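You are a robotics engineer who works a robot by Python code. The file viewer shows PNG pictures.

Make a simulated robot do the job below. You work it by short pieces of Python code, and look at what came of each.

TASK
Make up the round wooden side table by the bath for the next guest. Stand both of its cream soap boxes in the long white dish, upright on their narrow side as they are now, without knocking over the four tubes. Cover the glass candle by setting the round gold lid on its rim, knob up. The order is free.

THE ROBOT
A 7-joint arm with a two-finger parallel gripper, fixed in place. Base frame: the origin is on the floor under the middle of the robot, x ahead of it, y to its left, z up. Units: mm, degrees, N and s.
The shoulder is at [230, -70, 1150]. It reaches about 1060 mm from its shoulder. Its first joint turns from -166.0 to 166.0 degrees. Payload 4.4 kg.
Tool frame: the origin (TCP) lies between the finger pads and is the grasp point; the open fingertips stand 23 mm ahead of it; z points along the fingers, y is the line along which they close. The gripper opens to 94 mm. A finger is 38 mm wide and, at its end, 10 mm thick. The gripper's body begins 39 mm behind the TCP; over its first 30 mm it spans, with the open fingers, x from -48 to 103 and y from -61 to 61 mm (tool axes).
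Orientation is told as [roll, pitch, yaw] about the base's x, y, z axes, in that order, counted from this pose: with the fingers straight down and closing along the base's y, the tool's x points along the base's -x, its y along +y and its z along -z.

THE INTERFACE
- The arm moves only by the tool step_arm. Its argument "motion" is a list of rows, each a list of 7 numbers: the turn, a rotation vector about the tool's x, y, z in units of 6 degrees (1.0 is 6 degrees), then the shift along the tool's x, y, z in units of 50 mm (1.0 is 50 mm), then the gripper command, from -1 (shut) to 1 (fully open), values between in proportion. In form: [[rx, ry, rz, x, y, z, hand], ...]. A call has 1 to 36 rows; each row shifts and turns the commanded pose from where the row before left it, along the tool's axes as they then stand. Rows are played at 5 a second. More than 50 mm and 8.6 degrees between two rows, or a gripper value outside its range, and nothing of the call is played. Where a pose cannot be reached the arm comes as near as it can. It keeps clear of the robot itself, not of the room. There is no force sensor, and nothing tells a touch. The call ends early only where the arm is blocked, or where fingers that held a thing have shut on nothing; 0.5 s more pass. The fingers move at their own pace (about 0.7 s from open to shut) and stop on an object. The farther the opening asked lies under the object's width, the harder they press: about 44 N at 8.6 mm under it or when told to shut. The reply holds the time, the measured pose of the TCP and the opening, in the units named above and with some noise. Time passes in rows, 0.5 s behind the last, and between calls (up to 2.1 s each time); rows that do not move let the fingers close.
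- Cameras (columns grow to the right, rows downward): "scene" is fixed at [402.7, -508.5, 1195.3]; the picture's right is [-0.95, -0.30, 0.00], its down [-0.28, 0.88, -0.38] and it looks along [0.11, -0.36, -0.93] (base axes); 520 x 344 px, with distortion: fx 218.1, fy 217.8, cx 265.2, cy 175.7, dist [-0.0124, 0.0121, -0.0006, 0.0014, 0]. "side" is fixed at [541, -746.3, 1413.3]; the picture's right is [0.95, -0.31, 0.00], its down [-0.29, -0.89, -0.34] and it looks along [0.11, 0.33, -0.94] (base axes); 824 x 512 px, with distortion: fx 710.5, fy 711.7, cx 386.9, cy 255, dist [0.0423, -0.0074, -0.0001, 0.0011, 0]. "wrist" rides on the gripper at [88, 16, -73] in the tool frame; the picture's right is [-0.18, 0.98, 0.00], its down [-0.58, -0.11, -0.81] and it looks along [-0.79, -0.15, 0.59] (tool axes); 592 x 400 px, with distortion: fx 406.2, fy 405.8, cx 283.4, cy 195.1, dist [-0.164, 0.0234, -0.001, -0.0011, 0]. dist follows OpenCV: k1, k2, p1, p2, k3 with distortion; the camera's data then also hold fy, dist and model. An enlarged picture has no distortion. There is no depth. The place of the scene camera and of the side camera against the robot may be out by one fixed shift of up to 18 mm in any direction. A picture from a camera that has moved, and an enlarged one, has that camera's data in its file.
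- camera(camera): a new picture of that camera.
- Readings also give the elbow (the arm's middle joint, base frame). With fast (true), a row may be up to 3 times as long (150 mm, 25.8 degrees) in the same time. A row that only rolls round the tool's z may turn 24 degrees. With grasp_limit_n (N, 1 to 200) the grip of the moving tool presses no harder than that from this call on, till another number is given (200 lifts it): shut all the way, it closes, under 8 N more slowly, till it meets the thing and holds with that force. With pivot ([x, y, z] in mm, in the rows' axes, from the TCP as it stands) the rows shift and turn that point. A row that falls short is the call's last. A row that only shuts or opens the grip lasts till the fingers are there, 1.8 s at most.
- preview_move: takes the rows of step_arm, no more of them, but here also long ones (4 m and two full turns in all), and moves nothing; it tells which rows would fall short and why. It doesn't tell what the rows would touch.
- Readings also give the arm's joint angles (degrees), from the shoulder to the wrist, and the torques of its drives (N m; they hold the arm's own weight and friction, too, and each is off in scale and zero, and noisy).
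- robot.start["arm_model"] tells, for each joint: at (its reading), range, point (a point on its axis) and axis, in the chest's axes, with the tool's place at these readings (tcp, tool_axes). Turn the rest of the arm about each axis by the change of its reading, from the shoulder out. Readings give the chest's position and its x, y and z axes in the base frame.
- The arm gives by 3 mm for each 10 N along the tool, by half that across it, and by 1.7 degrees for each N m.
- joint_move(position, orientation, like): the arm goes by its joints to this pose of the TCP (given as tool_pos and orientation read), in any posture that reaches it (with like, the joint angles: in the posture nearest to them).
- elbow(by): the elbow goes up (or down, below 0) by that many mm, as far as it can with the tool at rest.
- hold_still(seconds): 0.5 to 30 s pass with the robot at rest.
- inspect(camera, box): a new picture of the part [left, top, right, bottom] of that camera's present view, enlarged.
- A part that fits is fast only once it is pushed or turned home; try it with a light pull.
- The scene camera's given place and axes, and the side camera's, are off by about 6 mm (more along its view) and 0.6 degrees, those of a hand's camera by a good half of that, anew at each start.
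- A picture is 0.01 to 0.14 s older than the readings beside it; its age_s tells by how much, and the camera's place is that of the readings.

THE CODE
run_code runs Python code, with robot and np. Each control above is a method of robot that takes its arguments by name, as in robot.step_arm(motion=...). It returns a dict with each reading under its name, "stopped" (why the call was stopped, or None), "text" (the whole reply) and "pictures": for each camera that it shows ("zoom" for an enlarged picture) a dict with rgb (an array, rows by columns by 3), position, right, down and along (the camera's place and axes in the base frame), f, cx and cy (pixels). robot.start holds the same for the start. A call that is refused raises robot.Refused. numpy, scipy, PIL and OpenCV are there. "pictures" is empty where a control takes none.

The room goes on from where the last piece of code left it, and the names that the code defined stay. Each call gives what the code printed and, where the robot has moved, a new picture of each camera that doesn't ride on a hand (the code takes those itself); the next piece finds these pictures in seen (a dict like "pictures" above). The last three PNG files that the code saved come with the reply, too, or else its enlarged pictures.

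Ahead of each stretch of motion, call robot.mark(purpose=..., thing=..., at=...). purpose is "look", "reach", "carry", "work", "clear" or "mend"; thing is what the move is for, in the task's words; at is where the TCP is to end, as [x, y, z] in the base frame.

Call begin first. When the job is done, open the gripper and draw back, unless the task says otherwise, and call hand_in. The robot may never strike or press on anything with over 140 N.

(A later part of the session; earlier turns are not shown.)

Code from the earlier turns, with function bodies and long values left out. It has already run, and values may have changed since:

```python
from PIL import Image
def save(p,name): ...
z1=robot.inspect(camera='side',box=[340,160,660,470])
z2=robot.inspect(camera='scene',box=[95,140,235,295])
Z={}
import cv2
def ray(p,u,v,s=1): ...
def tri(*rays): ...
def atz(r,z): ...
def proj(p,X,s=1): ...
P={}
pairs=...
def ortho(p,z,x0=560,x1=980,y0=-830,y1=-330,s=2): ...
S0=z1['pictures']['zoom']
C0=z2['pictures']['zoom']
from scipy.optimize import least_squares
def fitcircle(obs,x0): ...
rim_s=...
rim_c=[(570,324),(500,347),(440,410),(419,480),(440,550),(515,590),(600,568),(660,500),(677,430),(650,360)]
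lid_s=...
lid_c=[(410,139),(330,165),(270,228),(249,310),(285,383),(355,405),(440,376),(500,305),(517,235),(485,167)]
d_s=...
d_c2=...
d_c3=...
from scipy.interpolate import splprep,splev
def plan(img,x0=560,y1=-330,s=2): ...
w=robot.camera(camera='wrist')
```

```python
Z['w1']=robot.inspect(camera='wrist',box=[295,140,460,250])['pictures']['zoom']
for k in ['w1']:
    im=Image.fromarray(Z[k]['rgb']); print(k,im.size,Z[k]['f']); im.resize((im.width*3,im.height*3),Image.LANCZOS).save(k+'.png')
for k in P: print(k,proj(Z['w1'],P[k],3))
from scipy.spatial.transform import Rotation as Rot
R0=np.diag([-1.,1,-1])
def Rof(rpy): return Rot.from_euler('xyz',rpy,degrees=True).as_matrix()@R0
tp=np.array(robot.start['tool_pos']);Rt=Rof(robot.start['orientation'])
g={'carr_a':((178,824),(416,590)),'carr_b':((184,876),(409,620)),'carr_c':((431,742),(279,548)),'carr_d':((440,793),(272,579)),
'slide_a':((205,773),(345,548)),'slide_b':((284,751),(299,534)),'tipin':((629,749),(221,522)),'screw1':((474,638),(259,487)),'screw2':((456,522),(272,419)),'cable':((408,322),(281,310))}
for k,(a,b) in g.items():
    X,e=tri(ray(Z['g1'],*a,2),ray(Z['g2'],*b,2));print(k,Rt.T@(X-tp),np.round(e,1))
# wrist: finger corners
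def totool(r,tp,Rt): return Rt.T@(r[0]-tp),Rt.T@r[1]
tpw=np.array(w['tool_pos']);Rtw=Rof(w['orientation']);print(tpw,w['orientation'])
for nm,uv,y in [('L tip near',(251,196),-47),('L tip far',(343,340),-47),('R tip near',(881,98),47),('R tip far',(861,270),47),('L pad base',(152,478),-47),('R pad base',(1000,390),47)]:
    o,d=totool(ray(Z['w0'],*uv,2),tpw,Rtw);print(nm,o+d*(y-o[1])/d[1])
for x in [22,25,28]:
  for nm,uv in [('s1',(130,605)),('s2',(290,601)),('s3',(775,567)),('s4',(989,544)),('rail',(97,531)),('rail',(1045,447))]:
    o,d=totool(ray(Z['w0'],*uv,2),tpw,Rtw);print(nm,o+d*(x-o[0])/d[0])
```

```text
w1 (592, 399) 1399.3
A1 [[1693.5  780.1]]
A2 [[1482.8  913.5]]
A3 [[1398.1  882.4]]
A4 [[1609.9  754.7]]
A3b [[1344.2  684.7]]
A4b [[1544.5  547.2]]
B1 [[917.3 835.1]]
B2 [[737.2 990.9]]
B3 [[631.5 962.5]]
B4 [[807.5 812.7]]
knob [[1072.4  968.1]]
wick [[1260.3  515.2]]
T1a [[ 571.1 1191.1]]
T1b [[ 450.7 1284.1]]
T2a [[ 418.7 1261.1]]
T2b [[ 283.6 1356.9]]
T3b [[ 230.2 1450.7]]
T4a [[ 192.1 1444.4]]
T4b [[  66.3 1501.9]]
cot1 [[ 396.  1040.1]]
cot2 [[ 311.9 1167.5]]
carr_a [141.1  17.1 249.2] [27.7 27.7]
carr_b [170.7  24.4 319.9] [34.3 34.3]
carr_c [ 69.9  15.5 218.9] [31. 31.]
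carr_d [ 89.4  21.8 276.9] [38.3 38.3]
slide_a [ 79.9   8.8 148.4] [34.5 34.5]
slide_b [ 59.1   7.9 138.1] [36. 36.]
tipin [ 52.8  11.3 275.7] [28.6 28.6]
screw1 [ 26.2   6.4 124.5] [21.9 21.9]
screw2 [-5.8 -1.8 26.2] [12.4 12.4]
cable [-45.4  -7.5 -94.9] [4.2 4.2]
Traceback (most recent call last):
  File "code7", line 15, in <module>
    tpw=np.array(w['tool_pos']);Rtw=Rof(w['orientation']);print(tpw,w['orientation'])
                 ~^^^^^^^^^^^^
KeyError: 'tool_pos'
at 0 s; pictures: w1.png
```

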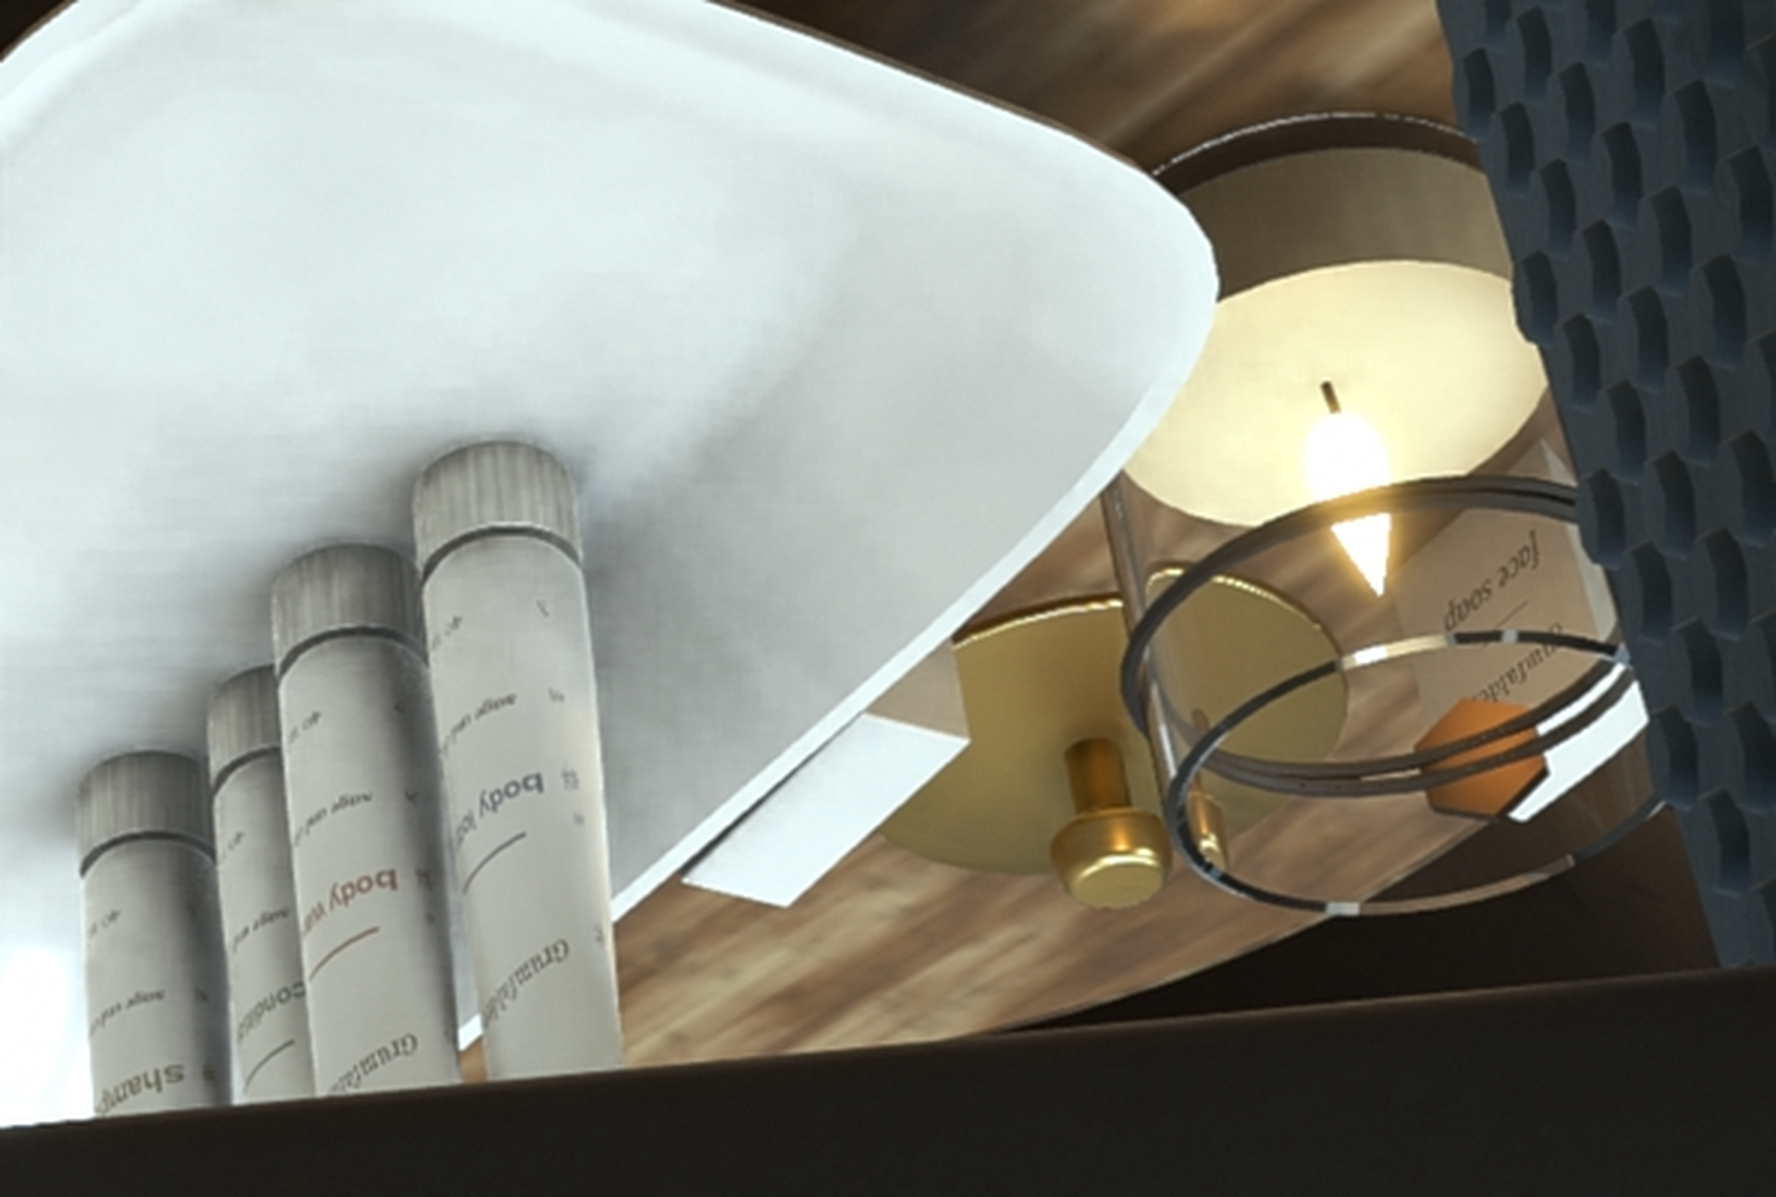

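```python
CAM={k:('side' if k in('s1','s2','s3','g1') else 'scene' if k in('c1','c2','c3','g2') else 'wrist') for k in Z}
POSE={k:'p0' for k in Z}
TOOL={'p0':(tp,Rt)}
print(Rt.T@(Z['w0']['position']-tp), Rt.T@(Z['w1']['position']-tp))
np.set_printoptions(precision=4)
print([Rt.T@Z['w0'][k] for k in('right','down','along')]); print([Rt.T@Z['w1'][k] for k in('right','down','along')])
np.set_printoptions(precision=1)
OBS=[]
def add(pic,s,**kw):
    for k,uv in kw.items(): OBS.append((k,pic,ray(Z[pic],*uv,s)))
add('s1',2,A1=(677,77),A2=(935,158),A3=(903,253),A4=(641,168),A3b=(869,348),A4b=(620,268),B1=(839,731),B2=(1161,811),B3=(1137,929),B4=(812,845),knob=(1191,473))
add('c1',2,A1=(329,617),A2=(271,483),A3=(330,447),A4=(387,580),A3b=(405,451),A4b=(459,577),B1=(565,235),B2=(485,104),B3=(541,65),B4=(621,193),knob=(331,259))
for k,(a,b) in pairs.items():
    add('s3',2,**{k:a});add('c2',2,**{k:b})
add('w1',3,B1=(970,739),B2=(784,907),B3=(682,882),B4=(866,713),knob=(1114,887))
def totool(r,tp,Rt): return Rt.T@(r[0]-tp),Rt.T@r[1]
for nm,uv,y in [('L tip near',(251,196),-47),('L tip far',(343,340),-47),('R tip near',(881,98),47),('R tip far',(861,270),47),('L pad base',(152,478),-47),('R pad base',(1000,390),47)]:
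    o,d=totool(ray(Z['w0'],*uv,2),tp,Rt);print(nm,o+d*(y-o[1])/d[1])
for x in [22,25,28]:
  for nm,uv in [('s1',(130,605)),('s2',(290,601)),('s3',(775,567)),('s4',(989,544)),('rail',(97,531)),('rail',(1045,447))]:
    o,d=totool(ray(Z['w0'],*uv,2),tp,Rt);print(nm,o+d*(x-o[0])/d[0])
for pic,uv in [('g1',(629,749)),('g2',(221,522))]:
    o,d=totool(ray(Z[pic],*uv,2),tp,Rt);print(pic,o+d*(23-o[2])/d[2])
```

```text
[ 88.9  17.3 -70.7] [ 88.9  17.3 -70.7]
[array([-0.1859,  0.9825, -0.0011]), array([-0.5808, -0.1108, -0.8065]), array([-0.7925, -0.1493,  0.5912])]
[array([-0.1859,  0.9825, -0.0011]), array([-0.5808, -0.1108, -0.8065]), array([-0.7925, -0.1493,  0.5912])]
L tip near [ 17.6 -47.   27.7]
L tip far [-19.7 -47.   28.4]
R tip near [23.  47.  20.5]
R tip far [-9.7 47.  20.4]
L pad base [ 18.  -47.  -23.9]
R pad base [ 22.8  47.  -27.1]
s1 [ 22.  -41.3 -42. ]
s2 [ 22.  -22.5 -42.2]
s3 [ 22.   23.  -42.2]
s4 [ 22.   41.7 -42.3]
rail [ 22.  -48.8 -32.9]
rail [ 22.   49.6 -33.4]
s1 [ 25.  -38.6 -43.3]
s2 [ 25.  -20.7 -43.5]
s3 [ 25.   22.8 -43.5]
s4 [ 25.   40.6 -43.5]
rail [ 25.  -45.9 -34.6]
rail [ 25.   48.2 -35.1]
s1 [ 28.  -36.  -44.6]
s2 [ 28.  -18.9 -44.7]
s3 [ 28.   22.5 -44.8]
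s4 [ 28.   39.5 -44.8]
rail [ 28.  -42.9 -36.3]
rail [ 28.   46.7 -36.8]
g1 [-17.  -53.6  23. ]
g2 [-27.4  37.7  23. ]
at 0 s; pictures: none, as the robot has not moved
```

```python
for i in range(3):
    w=robot.camera(camera='wrist');print(w['pictures']['wrist']['position'],w['text'],[k for k in w])
def rows_from(poses,p0,R0_):
    rows=[];p=np.array(p0,float);R=R0_
    for (q,Rq,g) in poses:
        rv=Rot.from_matrix(R.T@Rq).as_rotvec(degrees=True)/6
        sh=R.T@(np.array(q)-p)/50
        rows.append([*map(float,rv),*map(float,sh),float(g)]);p=np.array(q,float);R=Rq
    return rows
def G(mm): return float(np.clip(mm/47-1,-1,1))
for nm,pos,yaw in [('A',(805,-378,485),-126),('B',(795,-497,490),-122),('lid',(852,-450,475),-36),('lid2',(842,-450,478),-36),('pl',(720,-625,500),55),('pl',(670,-585,500),55)]:
    rows=rows_from([((pos[0],pos[1],680),Rof([0,0,yaw]),1),(pos,Rof([0,0,yaw]),1)],tp,Rt)
    r=robot.preview_move(motion=rows);print(nm,r['text'],{k:v for k,v in r.items() if k not in('text','pictures')})
```

```text
[ 194.6 -546.3  870.2] taken ['stopped', 'text', 'taken', 'pictures']
[ 194.6 -546.3  870.2] taken ['stopped', 'text', 'taken', 'pictures']
[ 194.6 -546.3  870.2] taken ['stopped', 'text', 'taken', 'pictures']
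A every row is in reach {'stopped': None, 'every row is in reach': ''}
B every row is in reach {'stopped': None, 'every row is in reach': ''}
lid every row is in reach {'stopped': None, 'every row is in reach': ''}
lid2 every row is in reach {'stopped': None, 'every row is in reach': ''}
pl every row is in reach {'stopped': None, 'every row is in reach': ''}
pl every row is in reach {'stopped': None, 'every row is in reach': ''}
at 0 s; pictures: scene, side
```

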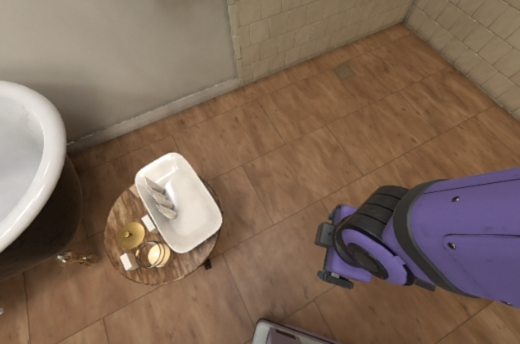

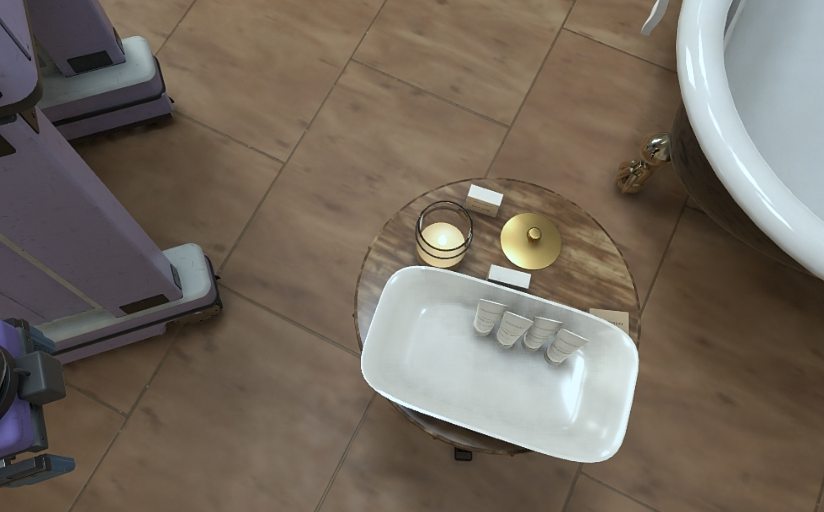

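```python
GOBS=[]
def addg(pic,s,lst):
    for key,uv in lst: GOBS.append((key,pic,ray(Z[pic],*uv,s)))
addg('w0',2,[(('tip',1,-1),(251,196)),(('tip',-1,-1),(343,340)),(('tip',1,1),(881,98)),(('s1',1,-1),(130,605)),(('s2',1,-1),(290,601)),(('s2',1,1),(775,567)),(('s1',1,1),(989,544))])
addg('g1',2,[(('tip',-1,-1),(629,749)),(('s1',-1,-1),(474,638)),(('s2',-1,-1),(456,522)),(('s1',-1,1),(395,144)),(('cable',1,1),(408,322))])
addg('g2',2,[(('tip',-1,1),(221,522)),(('s1',-1,1),(259,487)),(('s2',-1,1),(272,419)),(('cable',1,1),(281,310))])
def corr(pic,r,C):
    o,d=r;cam=CAM[pic]
    if cam=='wrist':
        t,R=TOOL[POSE[pic]];q=C['wrist'];e=C.get(POSE[pic],np.zeros(6))
        return o+R@q[:3]+e[:3], Rot.from_rotvec(np.radians(R@q[3:]+e[3:])).apply(d)
    q=C[cam]
    return o+q[:3]+C['common'], Rot.from_rotvec(np.radians(q[3:])).apply(d)
EXTRA=lambda C:[]
def BA(verbose=True):
    global CC
    names=sorted({k for k,_,_ in OBS})
    names=[n for n in names if sum(1 for k,_,_ in OBS if k==n)>1]
    init={'common':np.zeros(3),'side':np.zeros(6),'scene':np.zeros(6),'wrist':np.zeros(6),'g':np.array([19,47.5,23,26,40,22,-45,-40,0,-95.])}
    for p in TOOL: init[p]=np.zeros(6)
    for n in names: init[n]=tri(*[r for k,_,r in OBS if k==n])[0]
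    keys=list(init);sz=np.cumsum([0]+[len(init[k]) for k in keys])
    un=lambda x:{k:x[sz[i]:sz[i+1]] for i,k in enumerate(keys)}
    def f(x,rep=False):
        C=un(x);res=[C['common']/10]
        for c in('side','scene'): res+= [C[c][:3]/5,C[c][3:]/0.4]
        res+=[C['wrist'][:3]/2.2,C['wrist'][3:]/0.22]
        for p in TOOL: res+=[C[p][:3]/0.4,C[p][3:]/0.08]
        g=C['g'];res+=[(g[:3]-[19,47.5,23])/[0.7,0.5,0.4],[g[8]/3]]
        for k,pic,r in OBS:
            if k not in names: continue
            o,d=corr(pic,r,C);e=np.cross(C[k]-o,d);sg=np.linalg.norm(C[k]-o)*(0.0004 if CAM[pic]=='side' else 0.0008)+0.1
            res.append(e/sg)
            if rep and np.linalg.norm(e)>2*sg: print('  res',k,pic,np.linalg.norm(e).round(1))
        for (k,a,b),pic,r in GOBS:
            X={'tip':[a*g[0],b*g[1],g[2]],'s1':[a*g[3],b*g[4],g[6]],'s2':[a*g[3],b*g[5],g[6]],'cable':g[7:10]}[k]
            t,R=TOOL[POSE[pic]];X=t+R@np.array(X)+C[POSE[pic]][:3]
            o,d=corr(pic,r,C);e=np.cross(X-o,d);res.append(e/(1.0 if k in('tip','cable') else 0.4))
            if rep and np.linalg.norm(e)>1: print('  gres',k,a,b,pic,np.linalg.norm(e).round(1))
        for b in 'AB':
            zs=np.array([C[b+str(i)][2] for i in(1,2,3,4)]);res.append((zs-zs.mean())/0.3)
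        zs=np.array([C[k][2] for k in names if k[0]=='T']);res.append((zs-zs.mean())/0.6)
        res.append(EXTRA(C))
        return np.concatenate(res)
    s=least_squares(f,np.concatenate([init[k] for k in keys]));f(s.x,True)
    CC=un(s.x);sd=un(np.sqrt(np.diag(np.linalg.inv(s.jac.T@s.jac))))
    if verbose:
        print('cost',s.cost)
        for k in keys: print(k,np.round(CC[k],2),'+-',sd[k])
def cray(pic,u,v,s=1): return corr(pic,ray(Z[pic],u,v,s),CC)
BA()
print(fitcircle([cray('s1',*a,2) for a in rim_s]+[cray('c1',*a,2) for a in rim_c],[721,-436,550,38]))
print(fitcircle([cray('s1',*a,2) for a in lid_s]+[cray('c1',*a,2) for a in lid_c],[851,-458,470,45]))
```

```text
cost 10.196000179941839
common [-6.1  7.6 -3.6] +- [4.2 3.8 5.8]
side [ 0.7  1.  -8.3 -0.1 -0.2 -0. ] +- [3.8 3.7 3.9 0.2 0.3 0.2]
scene [-2.2  0.9  7.4  0.2 -0.  -0.2] +- [3.7 3.6 3.6 0.2 0.3 0.2]
wrist [ 0.3 -1.1 -3.4  0.1 -0.1  0. ] +- [1.  0.4 1.2 0.2 0.2 0.2]
g [ 18.7  47.6  23.1  25.9  39.3  21.6 -47.2 -36.9   0.  -80.1] +- [0.5 0.4 0.4 0.9 0.4 0.3 1.1 1.5 0.8 3.1]
p0 [ 0. -0.  0. -0. -0. -0.] +- [0.4 0.4 0.4 0.1 0.1 0.1]
A1 [ 790.7 -355.6  486.9] +- [6.  3.2 5.5]
A2 [ 827.8 -383.9  486.9] +- [6.5 2.9 5.5]
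A3 [ 816.  -398.9  486.9] +- [6.3 2.8 5.5]
A3b [ 816.2 -399.   445.3] +- [6.5 3.  6.7]
A4 [ 778.8 -370.   486.9] +- [5.9 3.  5.5]
A4b [ 779.7 -370.2  444.6] +- [6.1 3.2 6.8]
B1 [ 772.1 -479.3  495.7] +- [5.6 2.  4.7]
B2 [ 817.5 -508.9  495.8] +- [6.1 1.9 4.8]
B3 [ 806.2 -526.2  495.8] +- [6.  1.8 4.7]
B4 [ 761.  -496.2  495.8] +- [5.5 1.9 4.7]
T1a [ 720.9 -540.   580.7] +- [4.7 1.5 3.7]
T1b [ 750.  -559.2  580.6] +- [5.  1.6 3.7]
T2a [ 745.1 -563.6  580.4] +- [4.9 1.6 3.7]
T2b [ 771.5 -586.2  580.6] +- [5.2 1.6 3.7]
T3b [ 805.2 -598.5  580.6] +- [5.6 1.7 3.7]
T4a [ 800.3 -604.   580.7] +- [5.6 1.7 3.7]
T4b [ 824.5 -627.9  580.5] +- [5.9 1.9 3.7]
cot1 [ 885.1 -570.4  462.5] +- [7.2 2.1 6.1]
cot2 [ 932.1 -591.4  463.8] +- [7.8 2.2 6.2]
knob [ 850.7 -449.5  478.4] +- [6.7 2.4 5.3]
(array([ 722.1, -423.3,  541.1,   36.1]), array([-0.1, -0.1, -0.1, -0.3, -0.7,  0.2, -0.1, -0.3, -0.5, -0.2,  0.3,
       -0.1,  0.4,  0.1,  0.1,  0.4, -0. , -0.2,  0.4,  0.4,  0.5, -0.1]))
(array([ 851.3, -449.4,  448.1,   44. ]), array([-0.1, -0.4, -0.9,  0.2,  0.2,  0.7,  0.3, -0.5, -0.7,  0. ,  0.2,
        0.3, -0.1, -0.1,  0.2,  0.5,  0.3, -0. , -0.1, -0.2,  0.5, -0.2]))
at 0 s; pictures: none, as the robot has not moved
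```

```python
cmd={'p':tp.copy(),'R':Rof([0,0,0]),'yaw':0.0,'g':94.0}
def prof(n,a=0.25,b=0.3):
    t=np.linspace(0,1,2001);v=np.minimum(1,np.minimum(t/a if a else 1,(1-t)/b if b else 1));v=np.sin(v*np.pi/2)
    s=np.cumsum(v);s/=s[-1];return np.interp(np.arange(1,n+1)/n,t,s)
def bez(pts,t):
    pts=[np.array(p,float) for p in pts]
    while len(pts)>1: pts=[a*(1-t)+b*t for a,b in zip(pts[:-1],pts[1:])]
    return pts[0]
def make(ctrl,n,a=0.25,b=0.3,wyaw=5.0):
    # ctrl: Bezier control points [x,y,z,yaw,opening], after the present pose
    pts=[[*cmd['p'],cmd['yaw'],cmd['g']]]+list(ctrl)
    D=np.array([bez(pts,t) for t in np.linspace(0,1,600)])
    return sample(D,n,a,b,wyaw)
def sample(D,n,a=0.25,b=0.3,wyaw=5.0):
    d=np.diff(D,axis=0);L=np.r_[0,np.cumsum(np.sqrt((d[:,:3]**2).sum(1)+(wyaw*d[:,3])**2)+1e-9)]
    s=prof(n,a,b)*L[-1]
    return np.stack([np.interp(s,L,D[:,i]) for i in range(5)],1)
def torows(W): return rows_from([(w[:3],Rof([0,0,w[3]]),G(w[4])) for w in W],cmd['p'],cmd['R'])
LOG=[]
def play(W,**kw):
    global last
    rows=torows(W);A=np.array(rows)
    print('max step',np.linalg.norm(A[:,3:6],axis=1).max()*50,np.linalg.norm(A[:,:3],axis=1).max()*6)
    pv=robot.preview_move(motion=rows)['text']
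    if 'every row' not in pv: print(pv);return None
    last=robot.step_arm(motion=rows,**kw);w=W[-1]
    cmd.update(p=np.array(w[:3],float),R=Rof([0,0,w[3]]),yaw=float(w[3]),g=float(w[4]))
    print(last['text'],'| stopped',last['stopped'],'| pics',list(last['pictures']));print('cmd',cmd['p'],cmd['yaw'],'err',np.array(last['tool_pos'])-cmd['p'])
    LOG.append((cmd['p'].copy(),cmd['yaw'],last['tool_pos'],last['orientation']))
    return last
def snap(name,cam,pose,box=None,s=2,sv=True):
    Z[name]=robot.camera(camera=cam)['pictures'][cam] if box is None else robot.inspect(camera=cam,box=box)['pictures']['zoom']
    CAM[name]=cam;POSE[name]=pose
    if pose not in TOOL: TOOL[pose]=(np.array(last['tool_pos']),Rof(last['orientation']))
    if sv:
        im=Image.fromarray(Z[name]['rgb']);im.resize((im.width*s,im.height*s),Image.LANCZOS).save(name+'.png')
hov=[822,-353,580]
W=make([[600,-400,790,-63,80],[815,-335,720,-127.5,70],[*hov,-127.5,70]],25)
print(W)
robot.mark(purpose='reach',thing='cream soap box (face soap)',at=[807,-372,486])
if play(W):
    snap('w2','wrist','p1',s=3)
    t,R=TOOL['p1'];print(R.T@(Z['w2']['position']-t))
```

```text
[[ 287.4 -561.5  799.4   -0.8   93.8]
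 [ 298.8 -555.6  799.    -3.1   93.3]
 [ 316.9 -546.4  798.3   -6.7   92.5]
 [ 340.5 -534.6  797.1  -11.6   91.5]
 [ 368.  -521.   795.4  -17.3   90.3]
 [ 397.6 -506.6  793.1  -23.6   88.9]
 [ 427.5 -492.4  790.2  -30.2   87.6]
 [ 457.2 -478.6  786.9  -36.7   86.3]
 [ 486.6 -465.2  782.9  -43.4   85. ]
 [ 515.8 -452.2  778.3  -50.1   83.6]
 [ 544.7 -439.7  773.1  -56.9   82.3]
 [ 573.4 -427.6  767.   -63.7   81.1]
 [ 601.7 -416.   760.1  -70.6   79.8]
 [ 629.7 -404.9  752.1  -77.5   78.5]
 [ 657.4 -394.4  742.9  -84.5   77.3]
 [ 684.7 -384.5  732.3  -91.4   76. ]
 [ 711.5 -375.2  719.8  -98.4   74.8]
 [ 737.7 -366.8  704.9 -105.3   73.6]
 [ 762.5 -359.6  687.3 -111.9   72.5]
 [ 784.4 -354.2  666.8 -117.8   71.6]
 [ 802.  -350.9  643.7 -122.5   70.8]
 [ 813.8 -350.1  619.8 -125.6   70.3]
 [ 819.8 -351.1  598.7 -127.1   70.1]
 [ 821.7 -352.4  584.8 -127.5   70. ]
 [ 822.  -353.   580.  -127.5   70. ]]
max step 33.27906820799403 6.963230886887061
time_s: 6.1
tool_pos: [820.2, -352.0, 580.6]
orientation: [-0.1, 0.0, -127.5]
opening: 70.4
joint angles: [18.6, 87.7, -10.7, 72.3, 29.1, 22.6, 81.3]
joint torques: [1.51, -28.86, -1.5, -6.65, 0.33, -0.47, -0.17]
elbow: [669.5, -227.4, 1129.1]
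joints allow a turn about the tool's z of: [110.0, -320.0]
chest position: [230.8, -0.8, 1150.4]
chest axes: [[1.0, 0.0, -0.0016], [0.0, 1.0, 0.0007], [0.0016, -0.0007, 1.0]] | stopped None | pics []
cmd [ 822. -353.  580.] -127.5 err [-1.8  1.   0.6]
[ 87.3  14.7 -72.7]
at 6 s; pictures: scene, side, w2.png
```

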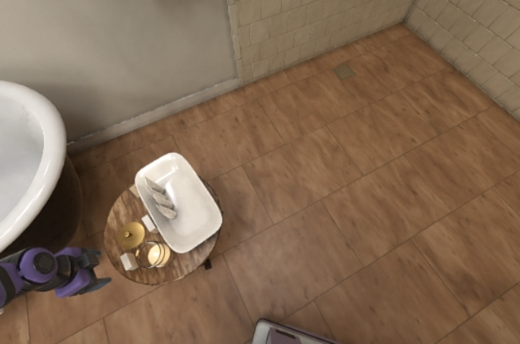

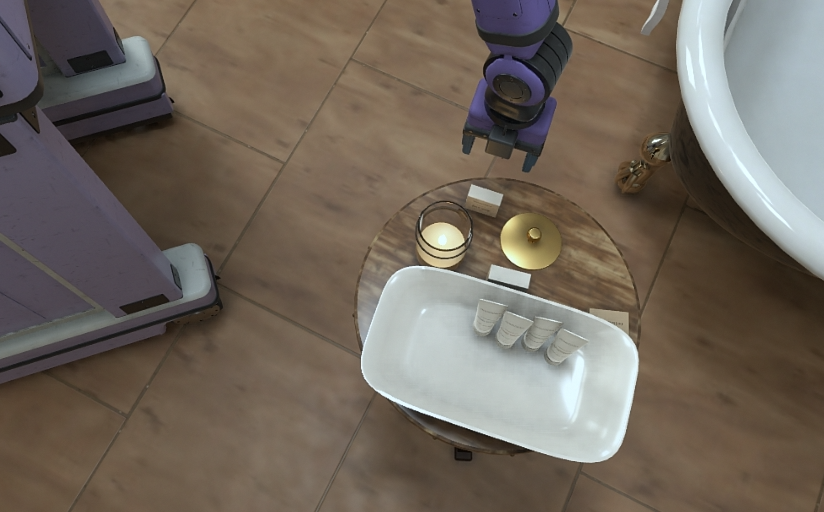

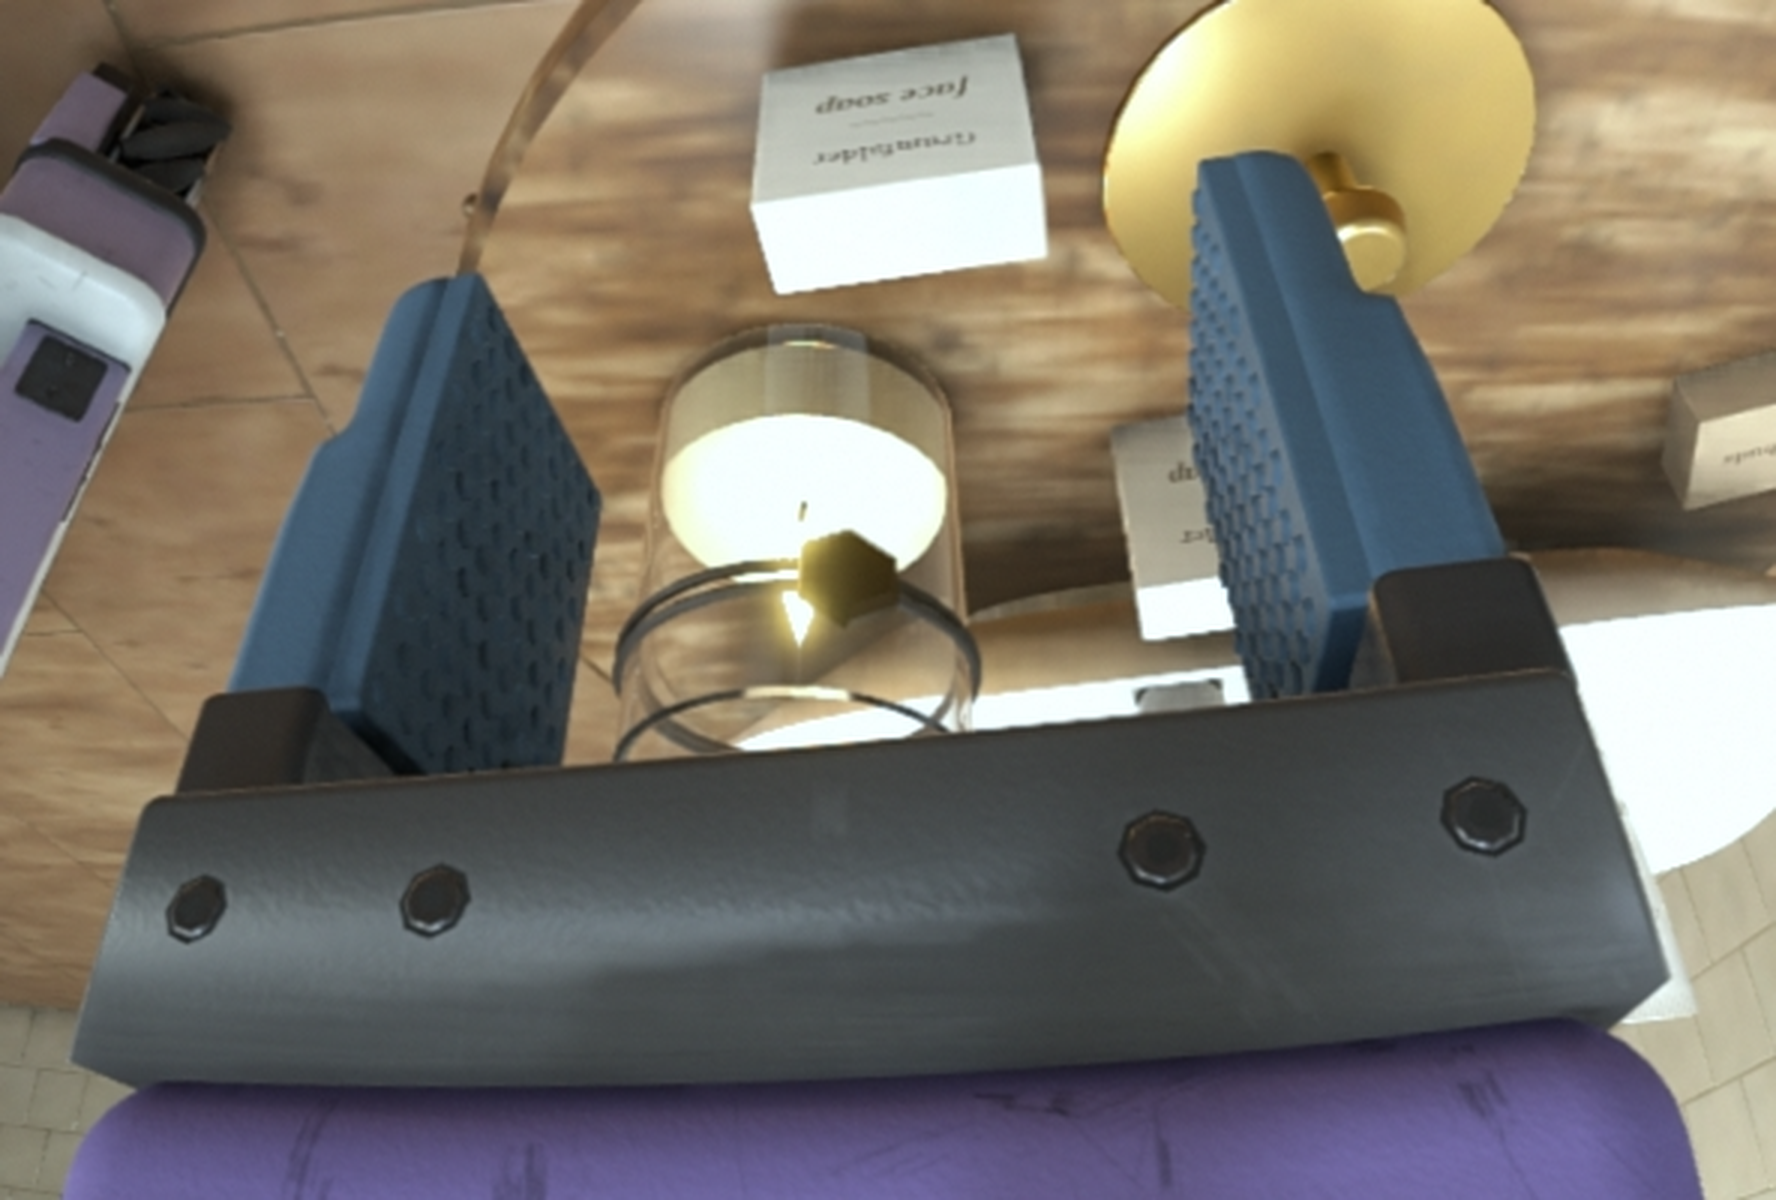

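```python
snap('g3','side','p1',[440,85,580,225])
snap('g4','scene','p1',[50,240,140,305],s=3)
snap('w3','wrist','p1',[230,0,500,130],s=3)
np.set_printoptions(precision=4)
t,R=TOOL['p1'];print([R.T@Z['w2'][k] for k in('right','down','along')])
np.set_printoptions(precision=1)
```

```text
[array([-0.1833,  0.983 ,  0.0007]), array([-0.5816, -0.1079, -0.8062]), array([-0.7924, -0.1481,  0.5917])]
at 6 s; pictures: g3.png, g4.png, w3.png
```

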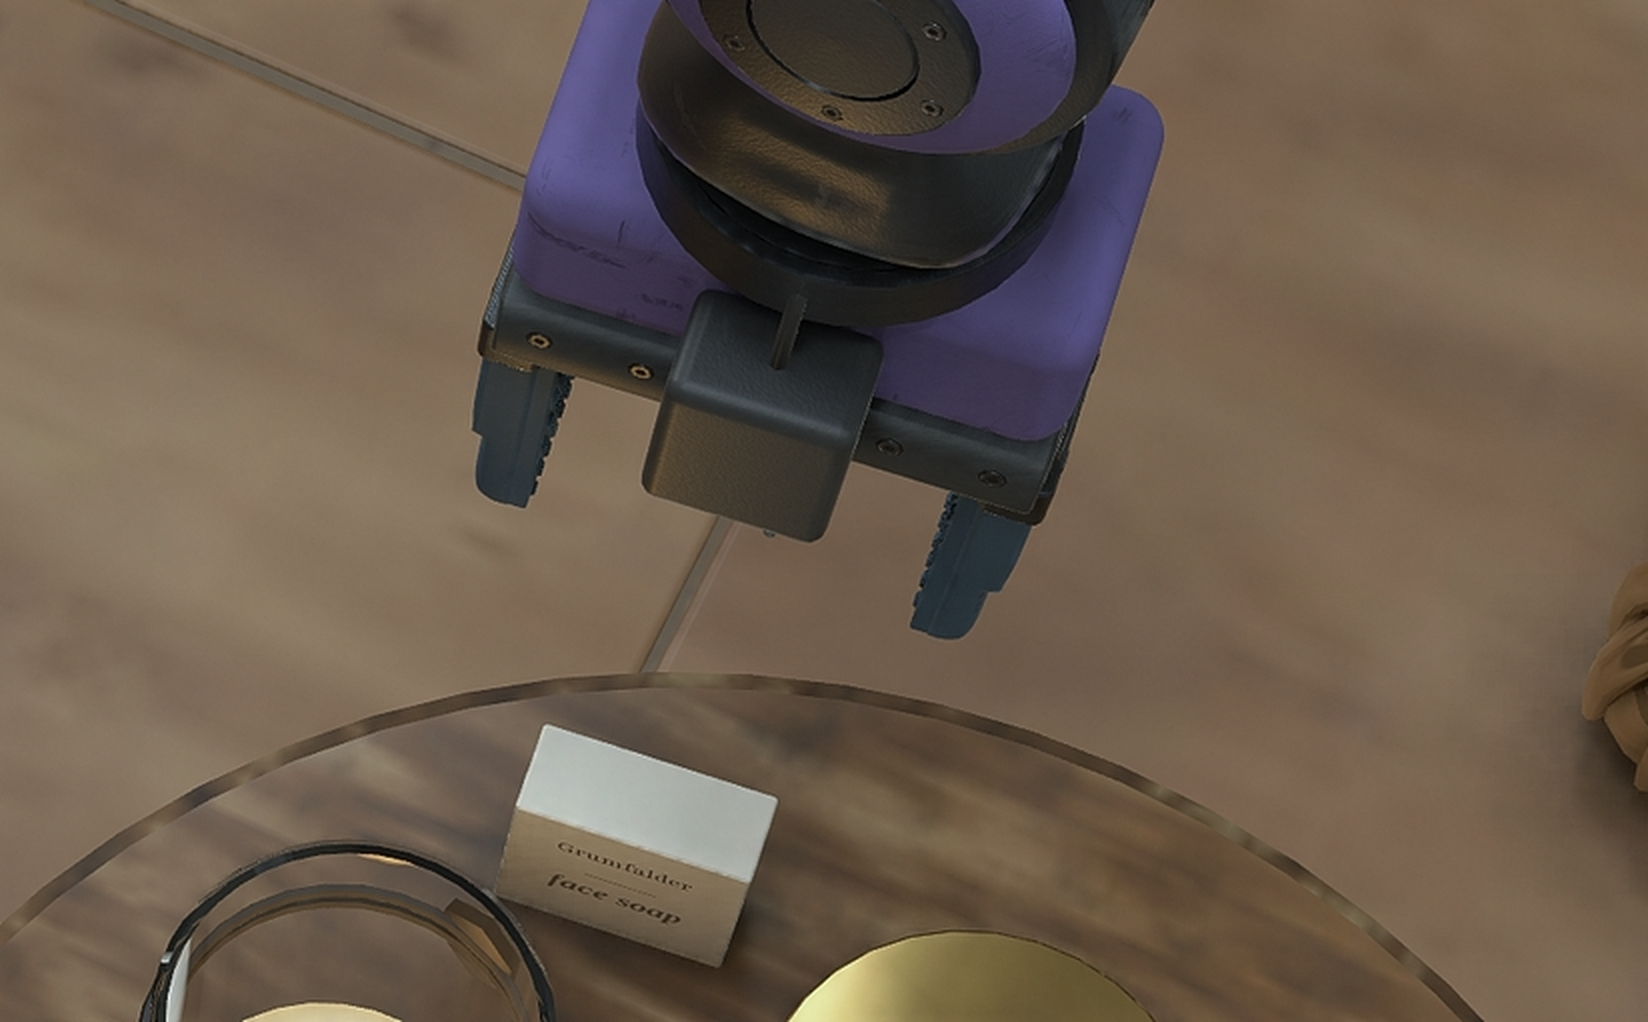

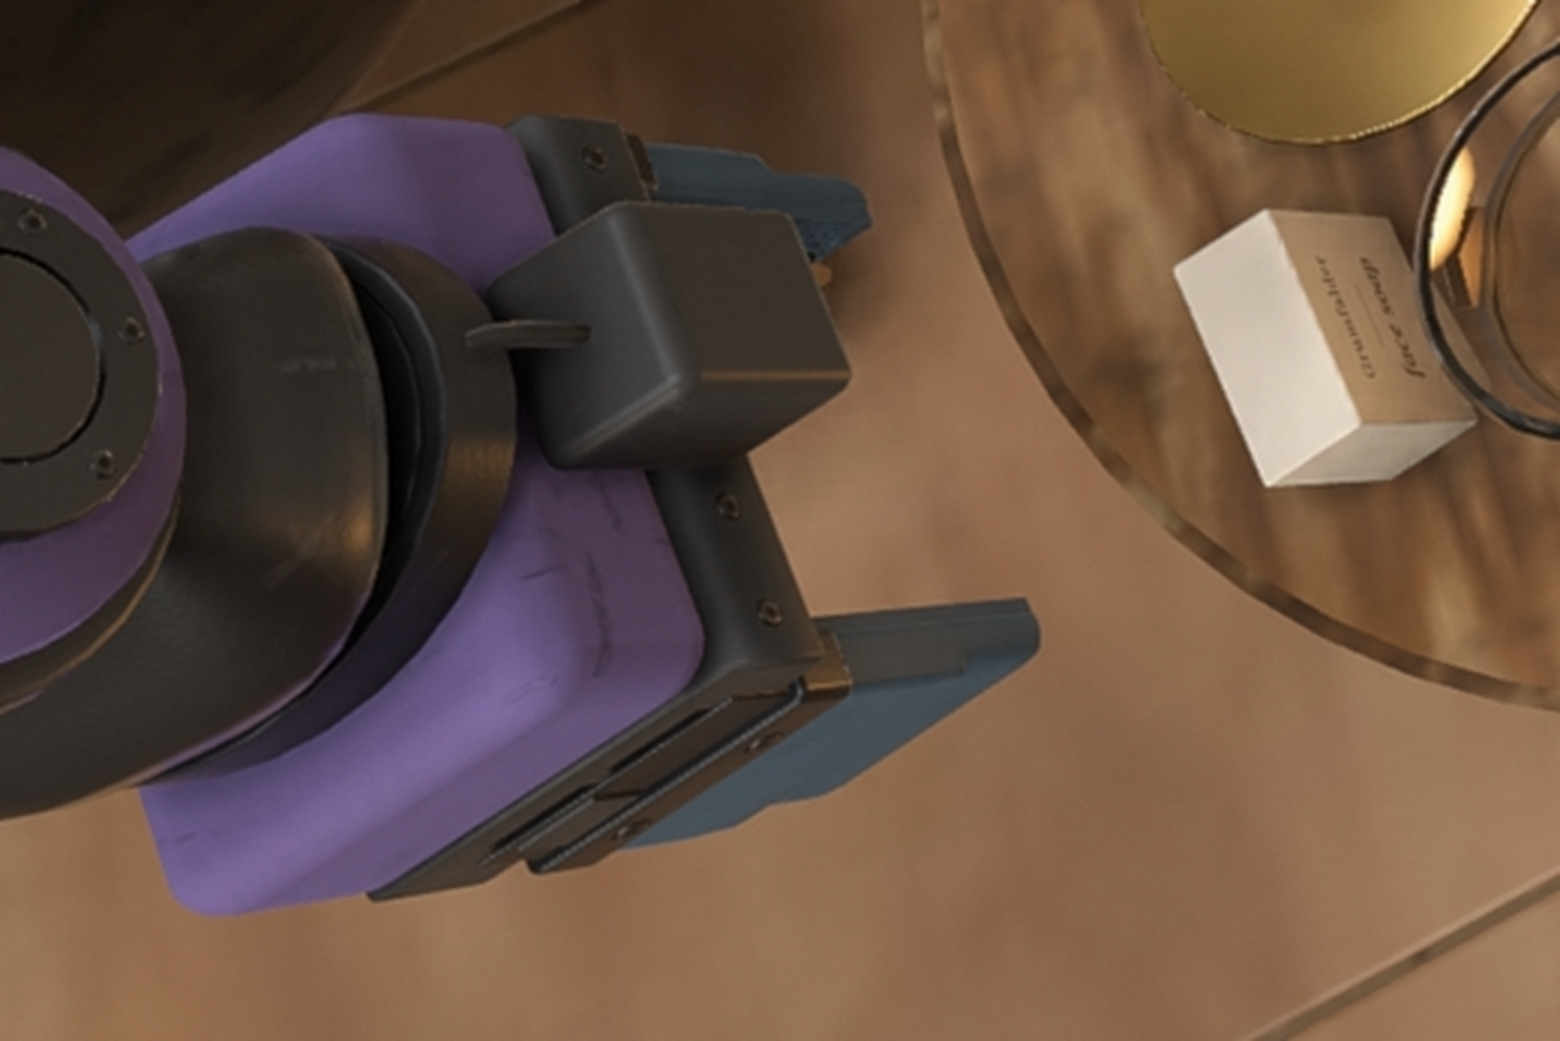

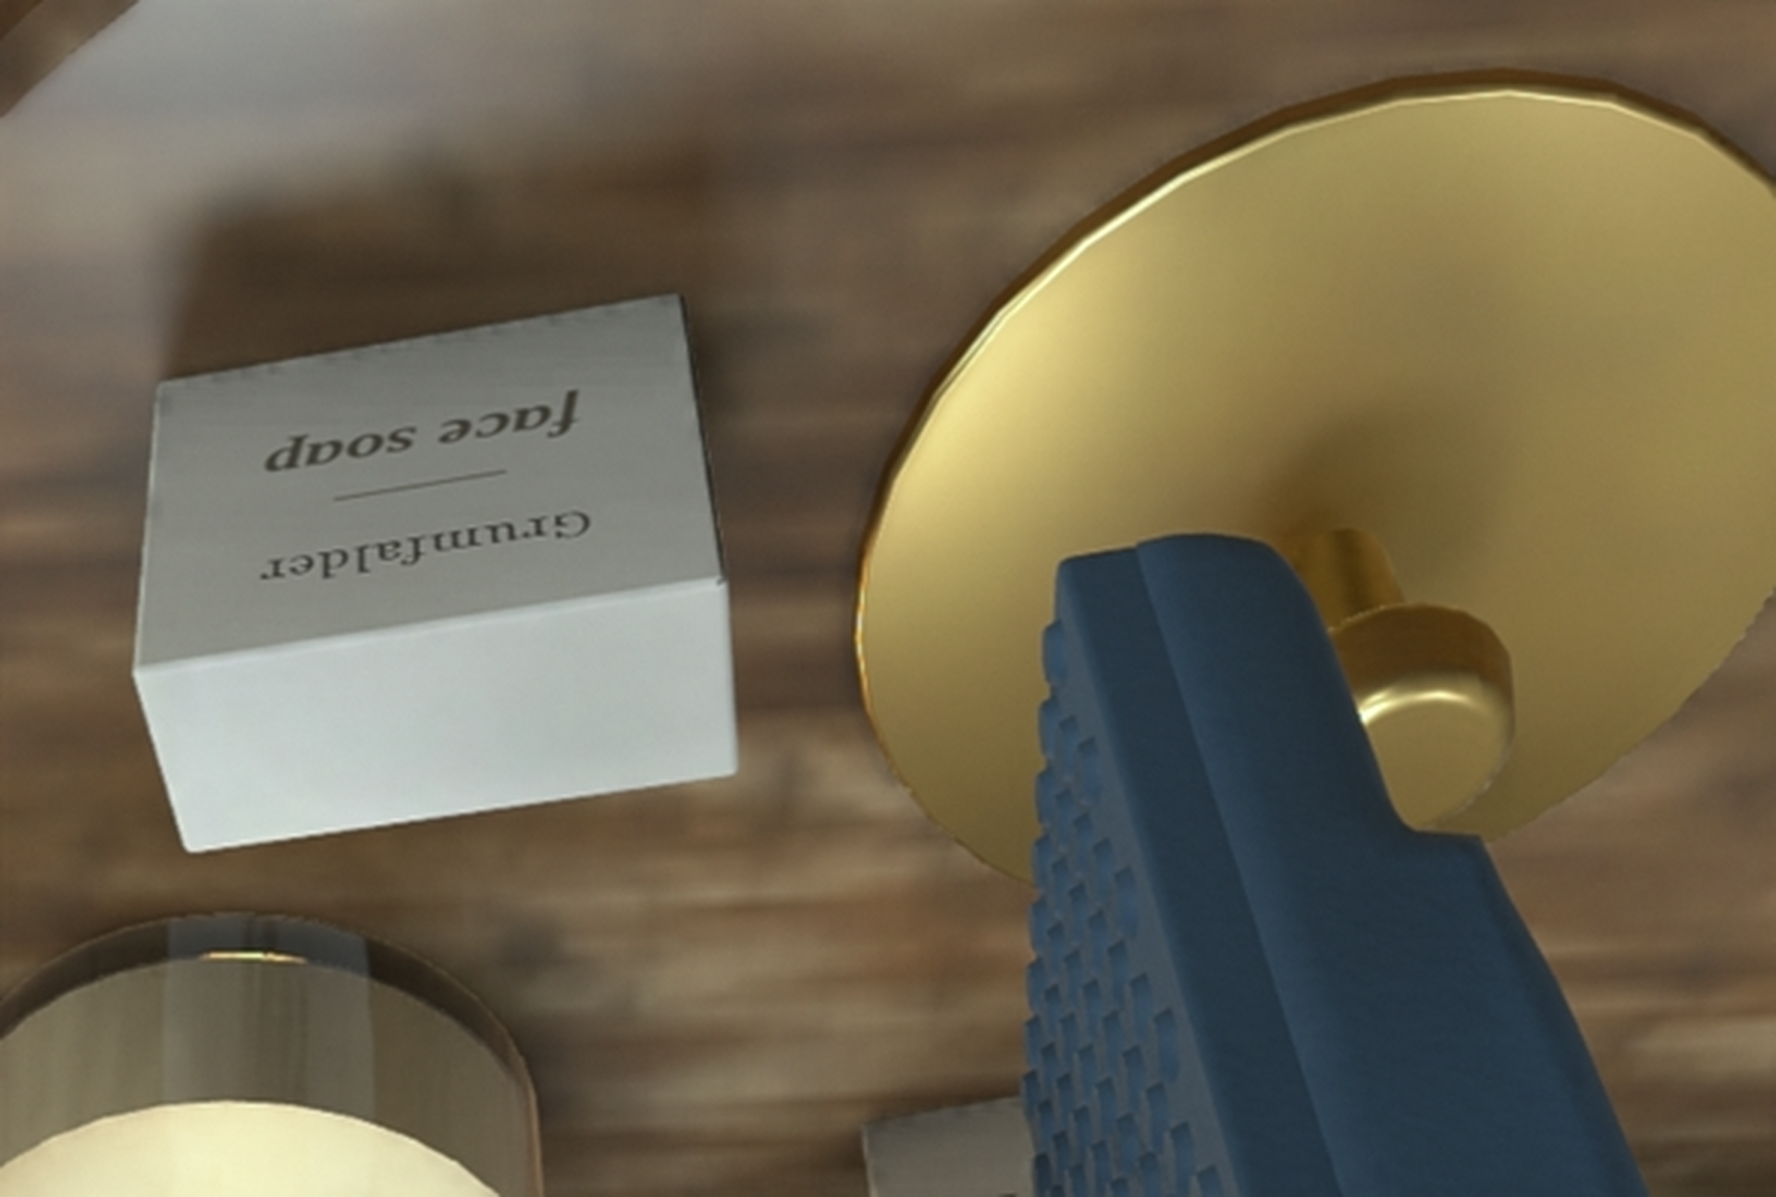

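```python
MP=np.array([88.,16,-73]);Mm=np.array([[-0.1846,0.9828,0],[-0.5812,-0.1093,-0.8064],[-0.7925,-0.1487,0.5915]]).T
U_,_,V_=np.linalg.svd(Mm);Mm=U_@V_
def fixpose(pose,pic,reading):
    t=np.array(reading['tool_pos']);R=Rof(reading['orientation']);p=Z[pic]
    Rc=np.array([p['right'],p['down'],p['along']]).T@Mm.T
    Rm=Rot.from_matrix([R,Rc]).mean().as_matrix();tc=p['position']-Rm@MP
    TOOL[pose]=((t+tc)/2,Rm);OPEN[pose]=reading['opening'];print(pose,t,tc)
OPEN={}
fixpose('p0','w0',robot.start);fixpose('p1','w2',last)
def corr(pic,r,C):
    o,d=r;cam=CAM[pic]
    if cam=='wrist':
        p=Z[pic];t,R=TOOL[POSE[pic]];q=C['wrist'];e=C.get(POSE[pic],np.zeros(6))
        R=Rot.from_rotvec(np.radians(e[3:])).as_matrix()@R
        dt=Mm@(np.array([p['right'],p['down'],p['along']])@d);dt/=np.linalg.norm(dt)
        return t+e[:3]+R@(MP+q[:3]), R@Rot.from_rotvec(np.radians(q[3:])).apply(dt)
    q=C[cam]
    return o+q[:3]+C['common'], Rot.from_rotvec(np.radians(q[3:])).apply(d)
def BA(verbose=True):
    global CC
    names=sorted({k for k,_,_ in OBS})
    names=[n for n in names if sum(1 for k,_,_ in OBS if k==n)>1]
    init={'common':np.zeros(3),'side':np.zeros(6),'scene':np.zeros(6),'wrist':np.zeros(6),'g':np.array([19,0.5,23,26,40,22,-45,-40,0,-95.])}
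    for p in TOOL: init[p]=np.zeros(6)
    for n in names: init[n]=tri(*[r for k,_,r in OBS if k==n])[0]
    keys=list(init);sz=np.cumsum([0]+[len(init[k]) for k in keys])
    un=lambda x:{k:x[sz[i]:sz[i+1]] for i,k in enumerate(keys)}
    def f(x,rep=False):
        C=un(x);res=[C['common']/10]
        for c in('side','scene'): res+= [C[c][:3]/6,C[c][3:]/0.4]
        res+=[C['wrist'][:3]/2.2,C['wrist'][3:]/0.22]
        for p in TOOL: res+=[C[p][:3]/0.8,C[p][3:]/0.08]
        g=C['g'];res+=[(g[:3]-[19,0.5,23])/[0.7,0.5,0.4],[g[8]/3]]
        for k,pic,r in OBS:
            if k not in names: continue
            o,d=corr(pic,r,C);e=np.cross(C[k]-o,d);sg=np.linalg.norm(C[k]-o)*(0.0003 if CAM[pic]=='side' else 0.0006)+0.2
            res.append(e/sg)
            if rep and np.linalg.norm(e)>2*sg: print('  res',k,pic,np.linalg.norm(e).round(1))
        for (k,a,b),pic,r in GOBS:
            X={'tip':[a*g[0],b*(g[1]+OPEN[POSE[pic]]/2),g[2]],'s1':[a*g[3],b*g[4],g[6]],'s2':[a*g[3],b*g[5],g[6]],'cable':g[7:10]}[k]
            t,R=TOOL[POSE[pic]];ep=C[POSE[pic]];X=t+Rot.from_rotvec(np.radians(ep[3:])).apply(R@np.array(X))+ep[:3]
            o,d=corr(pic,r,C);e=np.cross(X-o,d);res.append(e/(0.7 if k in('tip','cable') else 0.3))
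            if rep and np.linalg.norm(e)>1: print('  gres',k,a,b,pic,np.linalg.norm(e).round(1))
        for b in 'AB':
            zs=np.array([C[b+str(i)][2] for i in(1,2,3,4)]);res.append((zs-zs.mean())/0.3)
        zs=np.array([C[k][2] for k in names if k[0]=='T']);res.append((zs-zs.mean())/0.6)
        return np.concatenate(res)
    s=least_squares(f,np.concatenate([init[k] for k in keys]));f(s.x,True)
    CC=un(s.x);sd=un(np.sqrt(np.diag(np.linalg.inv(s.jac.T@s.jac))))
    if verbose:
        print('cost',s.cost)
        for k in keys: print(k,np.round(CC[k],2),'+-',sd[k])
addg('g3',2,[(('tip',-1,-1),(526,507)),(('tip',-1,1),(910,628)),(('s1',-1,-1),(539,341)),(('s2',-1,-1),(640,372)),(('s2',-1,1),(889,447)),(('s1',-1,1),(991,479)),(('cable',1,1),(779,364))])
addg('g4',3,[(('tip',-1,-1),(1027,598)),(('tip',-1,1),(872,221)),(('s1',-1,-1),(768,613)),(('s2',-1,-1),(727,506)),(('s1',-1,1),(594,157)),(('cable',1,1),(583,335))])
add('w3',3,A1=(133,668),A2=(725,578),A3=(738,773),A4=(187,854),A1b=(158,382))
add('c1',2,A1b=(406,613),B1b=(633,254))
add('w2',3,B1b=(1111,427),B1=(1135,586),B4=(1143,639),knob=(1369,255),cot1=(1685,510))
OBS[:]=[o for o in OBS if not(o[0]=='cot1' and o[1]=='w2')]
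BA()
print(fitcircle([cray('s1',*a,2) for a in rim_s]+[cray('c1',*a,2) for a in rim_c],[721,-436,550,38]))
print(fitcircle([cray('s1',*a,2) for a in lid_s]+[cray('c1',*a,2) for a in lid_c],[851,-458,470,45]))
# tube cap bottoms
cap1=[cray('w1',*a,3) for a in [(418,480),(445,454),(490,440),(540,447),(570,470)]]+[cray('s2',*a,2) for a in [(42,585),(60,622),(95,646),(125,651),(160,641),(185,620)]]
print('cap1',fitcircle(cap1,[735,-550,475,12]))
cap4=[cray('w1',*a,3) for a in [(80,782),(105,760),(150,751),(195,760)]]+[cray('s2',*a,2) for a in [(650,830),(668,868),(700,890),(735,897),(770,888),(795,870)]]
print('cap4',fitcircle(cap4,[810,-615,475,12]))
```

```text
p0 [ 283.5 -563.5  799.5] [ 282.6 -562.2  797.2]
p1 [ 820.2 -352.   580.6] [ 818.8 -351.8  580.3]
cost 18.598866417092584
common [-5.6  7.4 -5.9] +- [4.2 4.  4.3]
side [  0.2   1.2 -10.1  -0.   -0.1  -0.1] +- [4.  4.  4.  0.1 0.1 0.1]
scene [-2.2  1.4  8.   0.1  0.1 -0.4] +- [4.  4.  4.  0.1 0.2 0.1]
wrist [ 1.4  0.3 -1.3  0.2 -0.2  0.1] +- [0.4 0.2 0.7 0.1 0.1 0.1]
g [ 18.5   0.9  23.   26.1  39.3  21.6 -47.5 -36.8   0.  -80.1] +- [0.4 0.2 0.4 0.4 0.2 0.1 0.7 0.8 0.4 1.5]
p0 [ 0.1 -0.1  0.  -0.  -0.  -0. ] +- [0.8 0.7 0.7 0.1 0.1 0.1]
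p1 [-0.1  0.1  0.   0.   0.   0. ] +- [0.8 0.7 0.7 0.1 0.1 0.1]
A1 [ 786.3 -358.4  491.6] +- [0.8 0.8 1.1]
A1b [ 786.  -358.5  450.3] +- [0.9 0.9 1.4]
A2 [ 822.9 -386.8  491.7] +- [0.8 0.8 1.1]
A3 [ 811.4 -401.6  491.6] +- [0.8 0.8 1.1]
A3b [ 812.  -401.2  448.9] +- [1.4 1.2 3. ]
A4 [ 774.6 -373.1  491.7] +- [0.8 0.8 1.1]
A4b [ 775.8 -372.5  448.3] +- [1.3 1.2 3.1]
B1 [ 768.2 -480.3  498.2] +- [0.8 0.8 1.2]
B1b [ 768.7 -480.   450.5] +- [0.9 0.9 1.4]
B2 [ 813.3 -510.1  498.4] +- [0.9 0.8 1.2]
B3 [ 802.  -527.2  498.4] +- [0.9 0.8 1.2]
B4 [ 757.  -497.4  498.6] +- [0.8 0.8 1.2]
T1a [ 717.6 -540.8  582.6] +- [0.9 0.8 1.5]
T1b [ 746.5 -559.9  582.5] +- [0.9 0.8 1.5]
T2a [ 741.6 -564.3  582.3] +- [0.9 0.8 1.5]
T2b [ 767.7 -586.8  582.5] +- [1.  0.8 1.5]
T3b [ 801.1 -599.1  582.6] +- [1.1 0.8 1.5]
T4a [ 796.3 -604.6  582.6] +- [1.1 0.8 1.5]
T4b [ 820.1 -628.3  582.4] +- [1.1 0.9 1.5]
cot1 [ 879.8 -571.4  465.8] +- [1.5 1.  2.8]
cot2 [ 926.3 -592.3  467.2] +- [1.7 1.  2.9]
knob [ 847.4 -451.2  480.2] +- [0.9 0.8 1.2]
(array([ 719. , -424.9,  543.6,   35.9]), array([-0.2, -0.1, -0.1, -0.2, -0.6,  0.3,  0. , -0.2, -0.5, -0.3,  0.2,
       -0.2,  0.4,  0.1,  0.2,  0.5,  0.1, -0.1,  0.4,  0.3,  0.4, -0.2]))
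(array([ 846.5, -451.3,  451.7,   43.6]), array([-0.1, -0.4, -0.9,  0.2,  0.1,  0.7,  0.4, -0.5, -0.7, -0. ,  0.2,
        0.2, -0.1, -0.1,  0.2,  0.5,  0.3, -0. , -0.1, -0.3,  0.5, -0.2]))
cap1 (array([ 732.1, -550.6,  465.3,   12.6]), array([-0.2, -0.1,  0.2, -0.1,  0.1, -0.1,  0. ,  0.1,  0.1, -0. ,  0. ]))
cap4 (array([ 808.2, -616.5,  465.5,   12.7]), array([-0.4,  0. ,  0.1, -0.1, -0.2,  0.2,  0.1,  0. , -0.1,  0.2]))
at 6 s; pictures: none, as the robot has not moved
```

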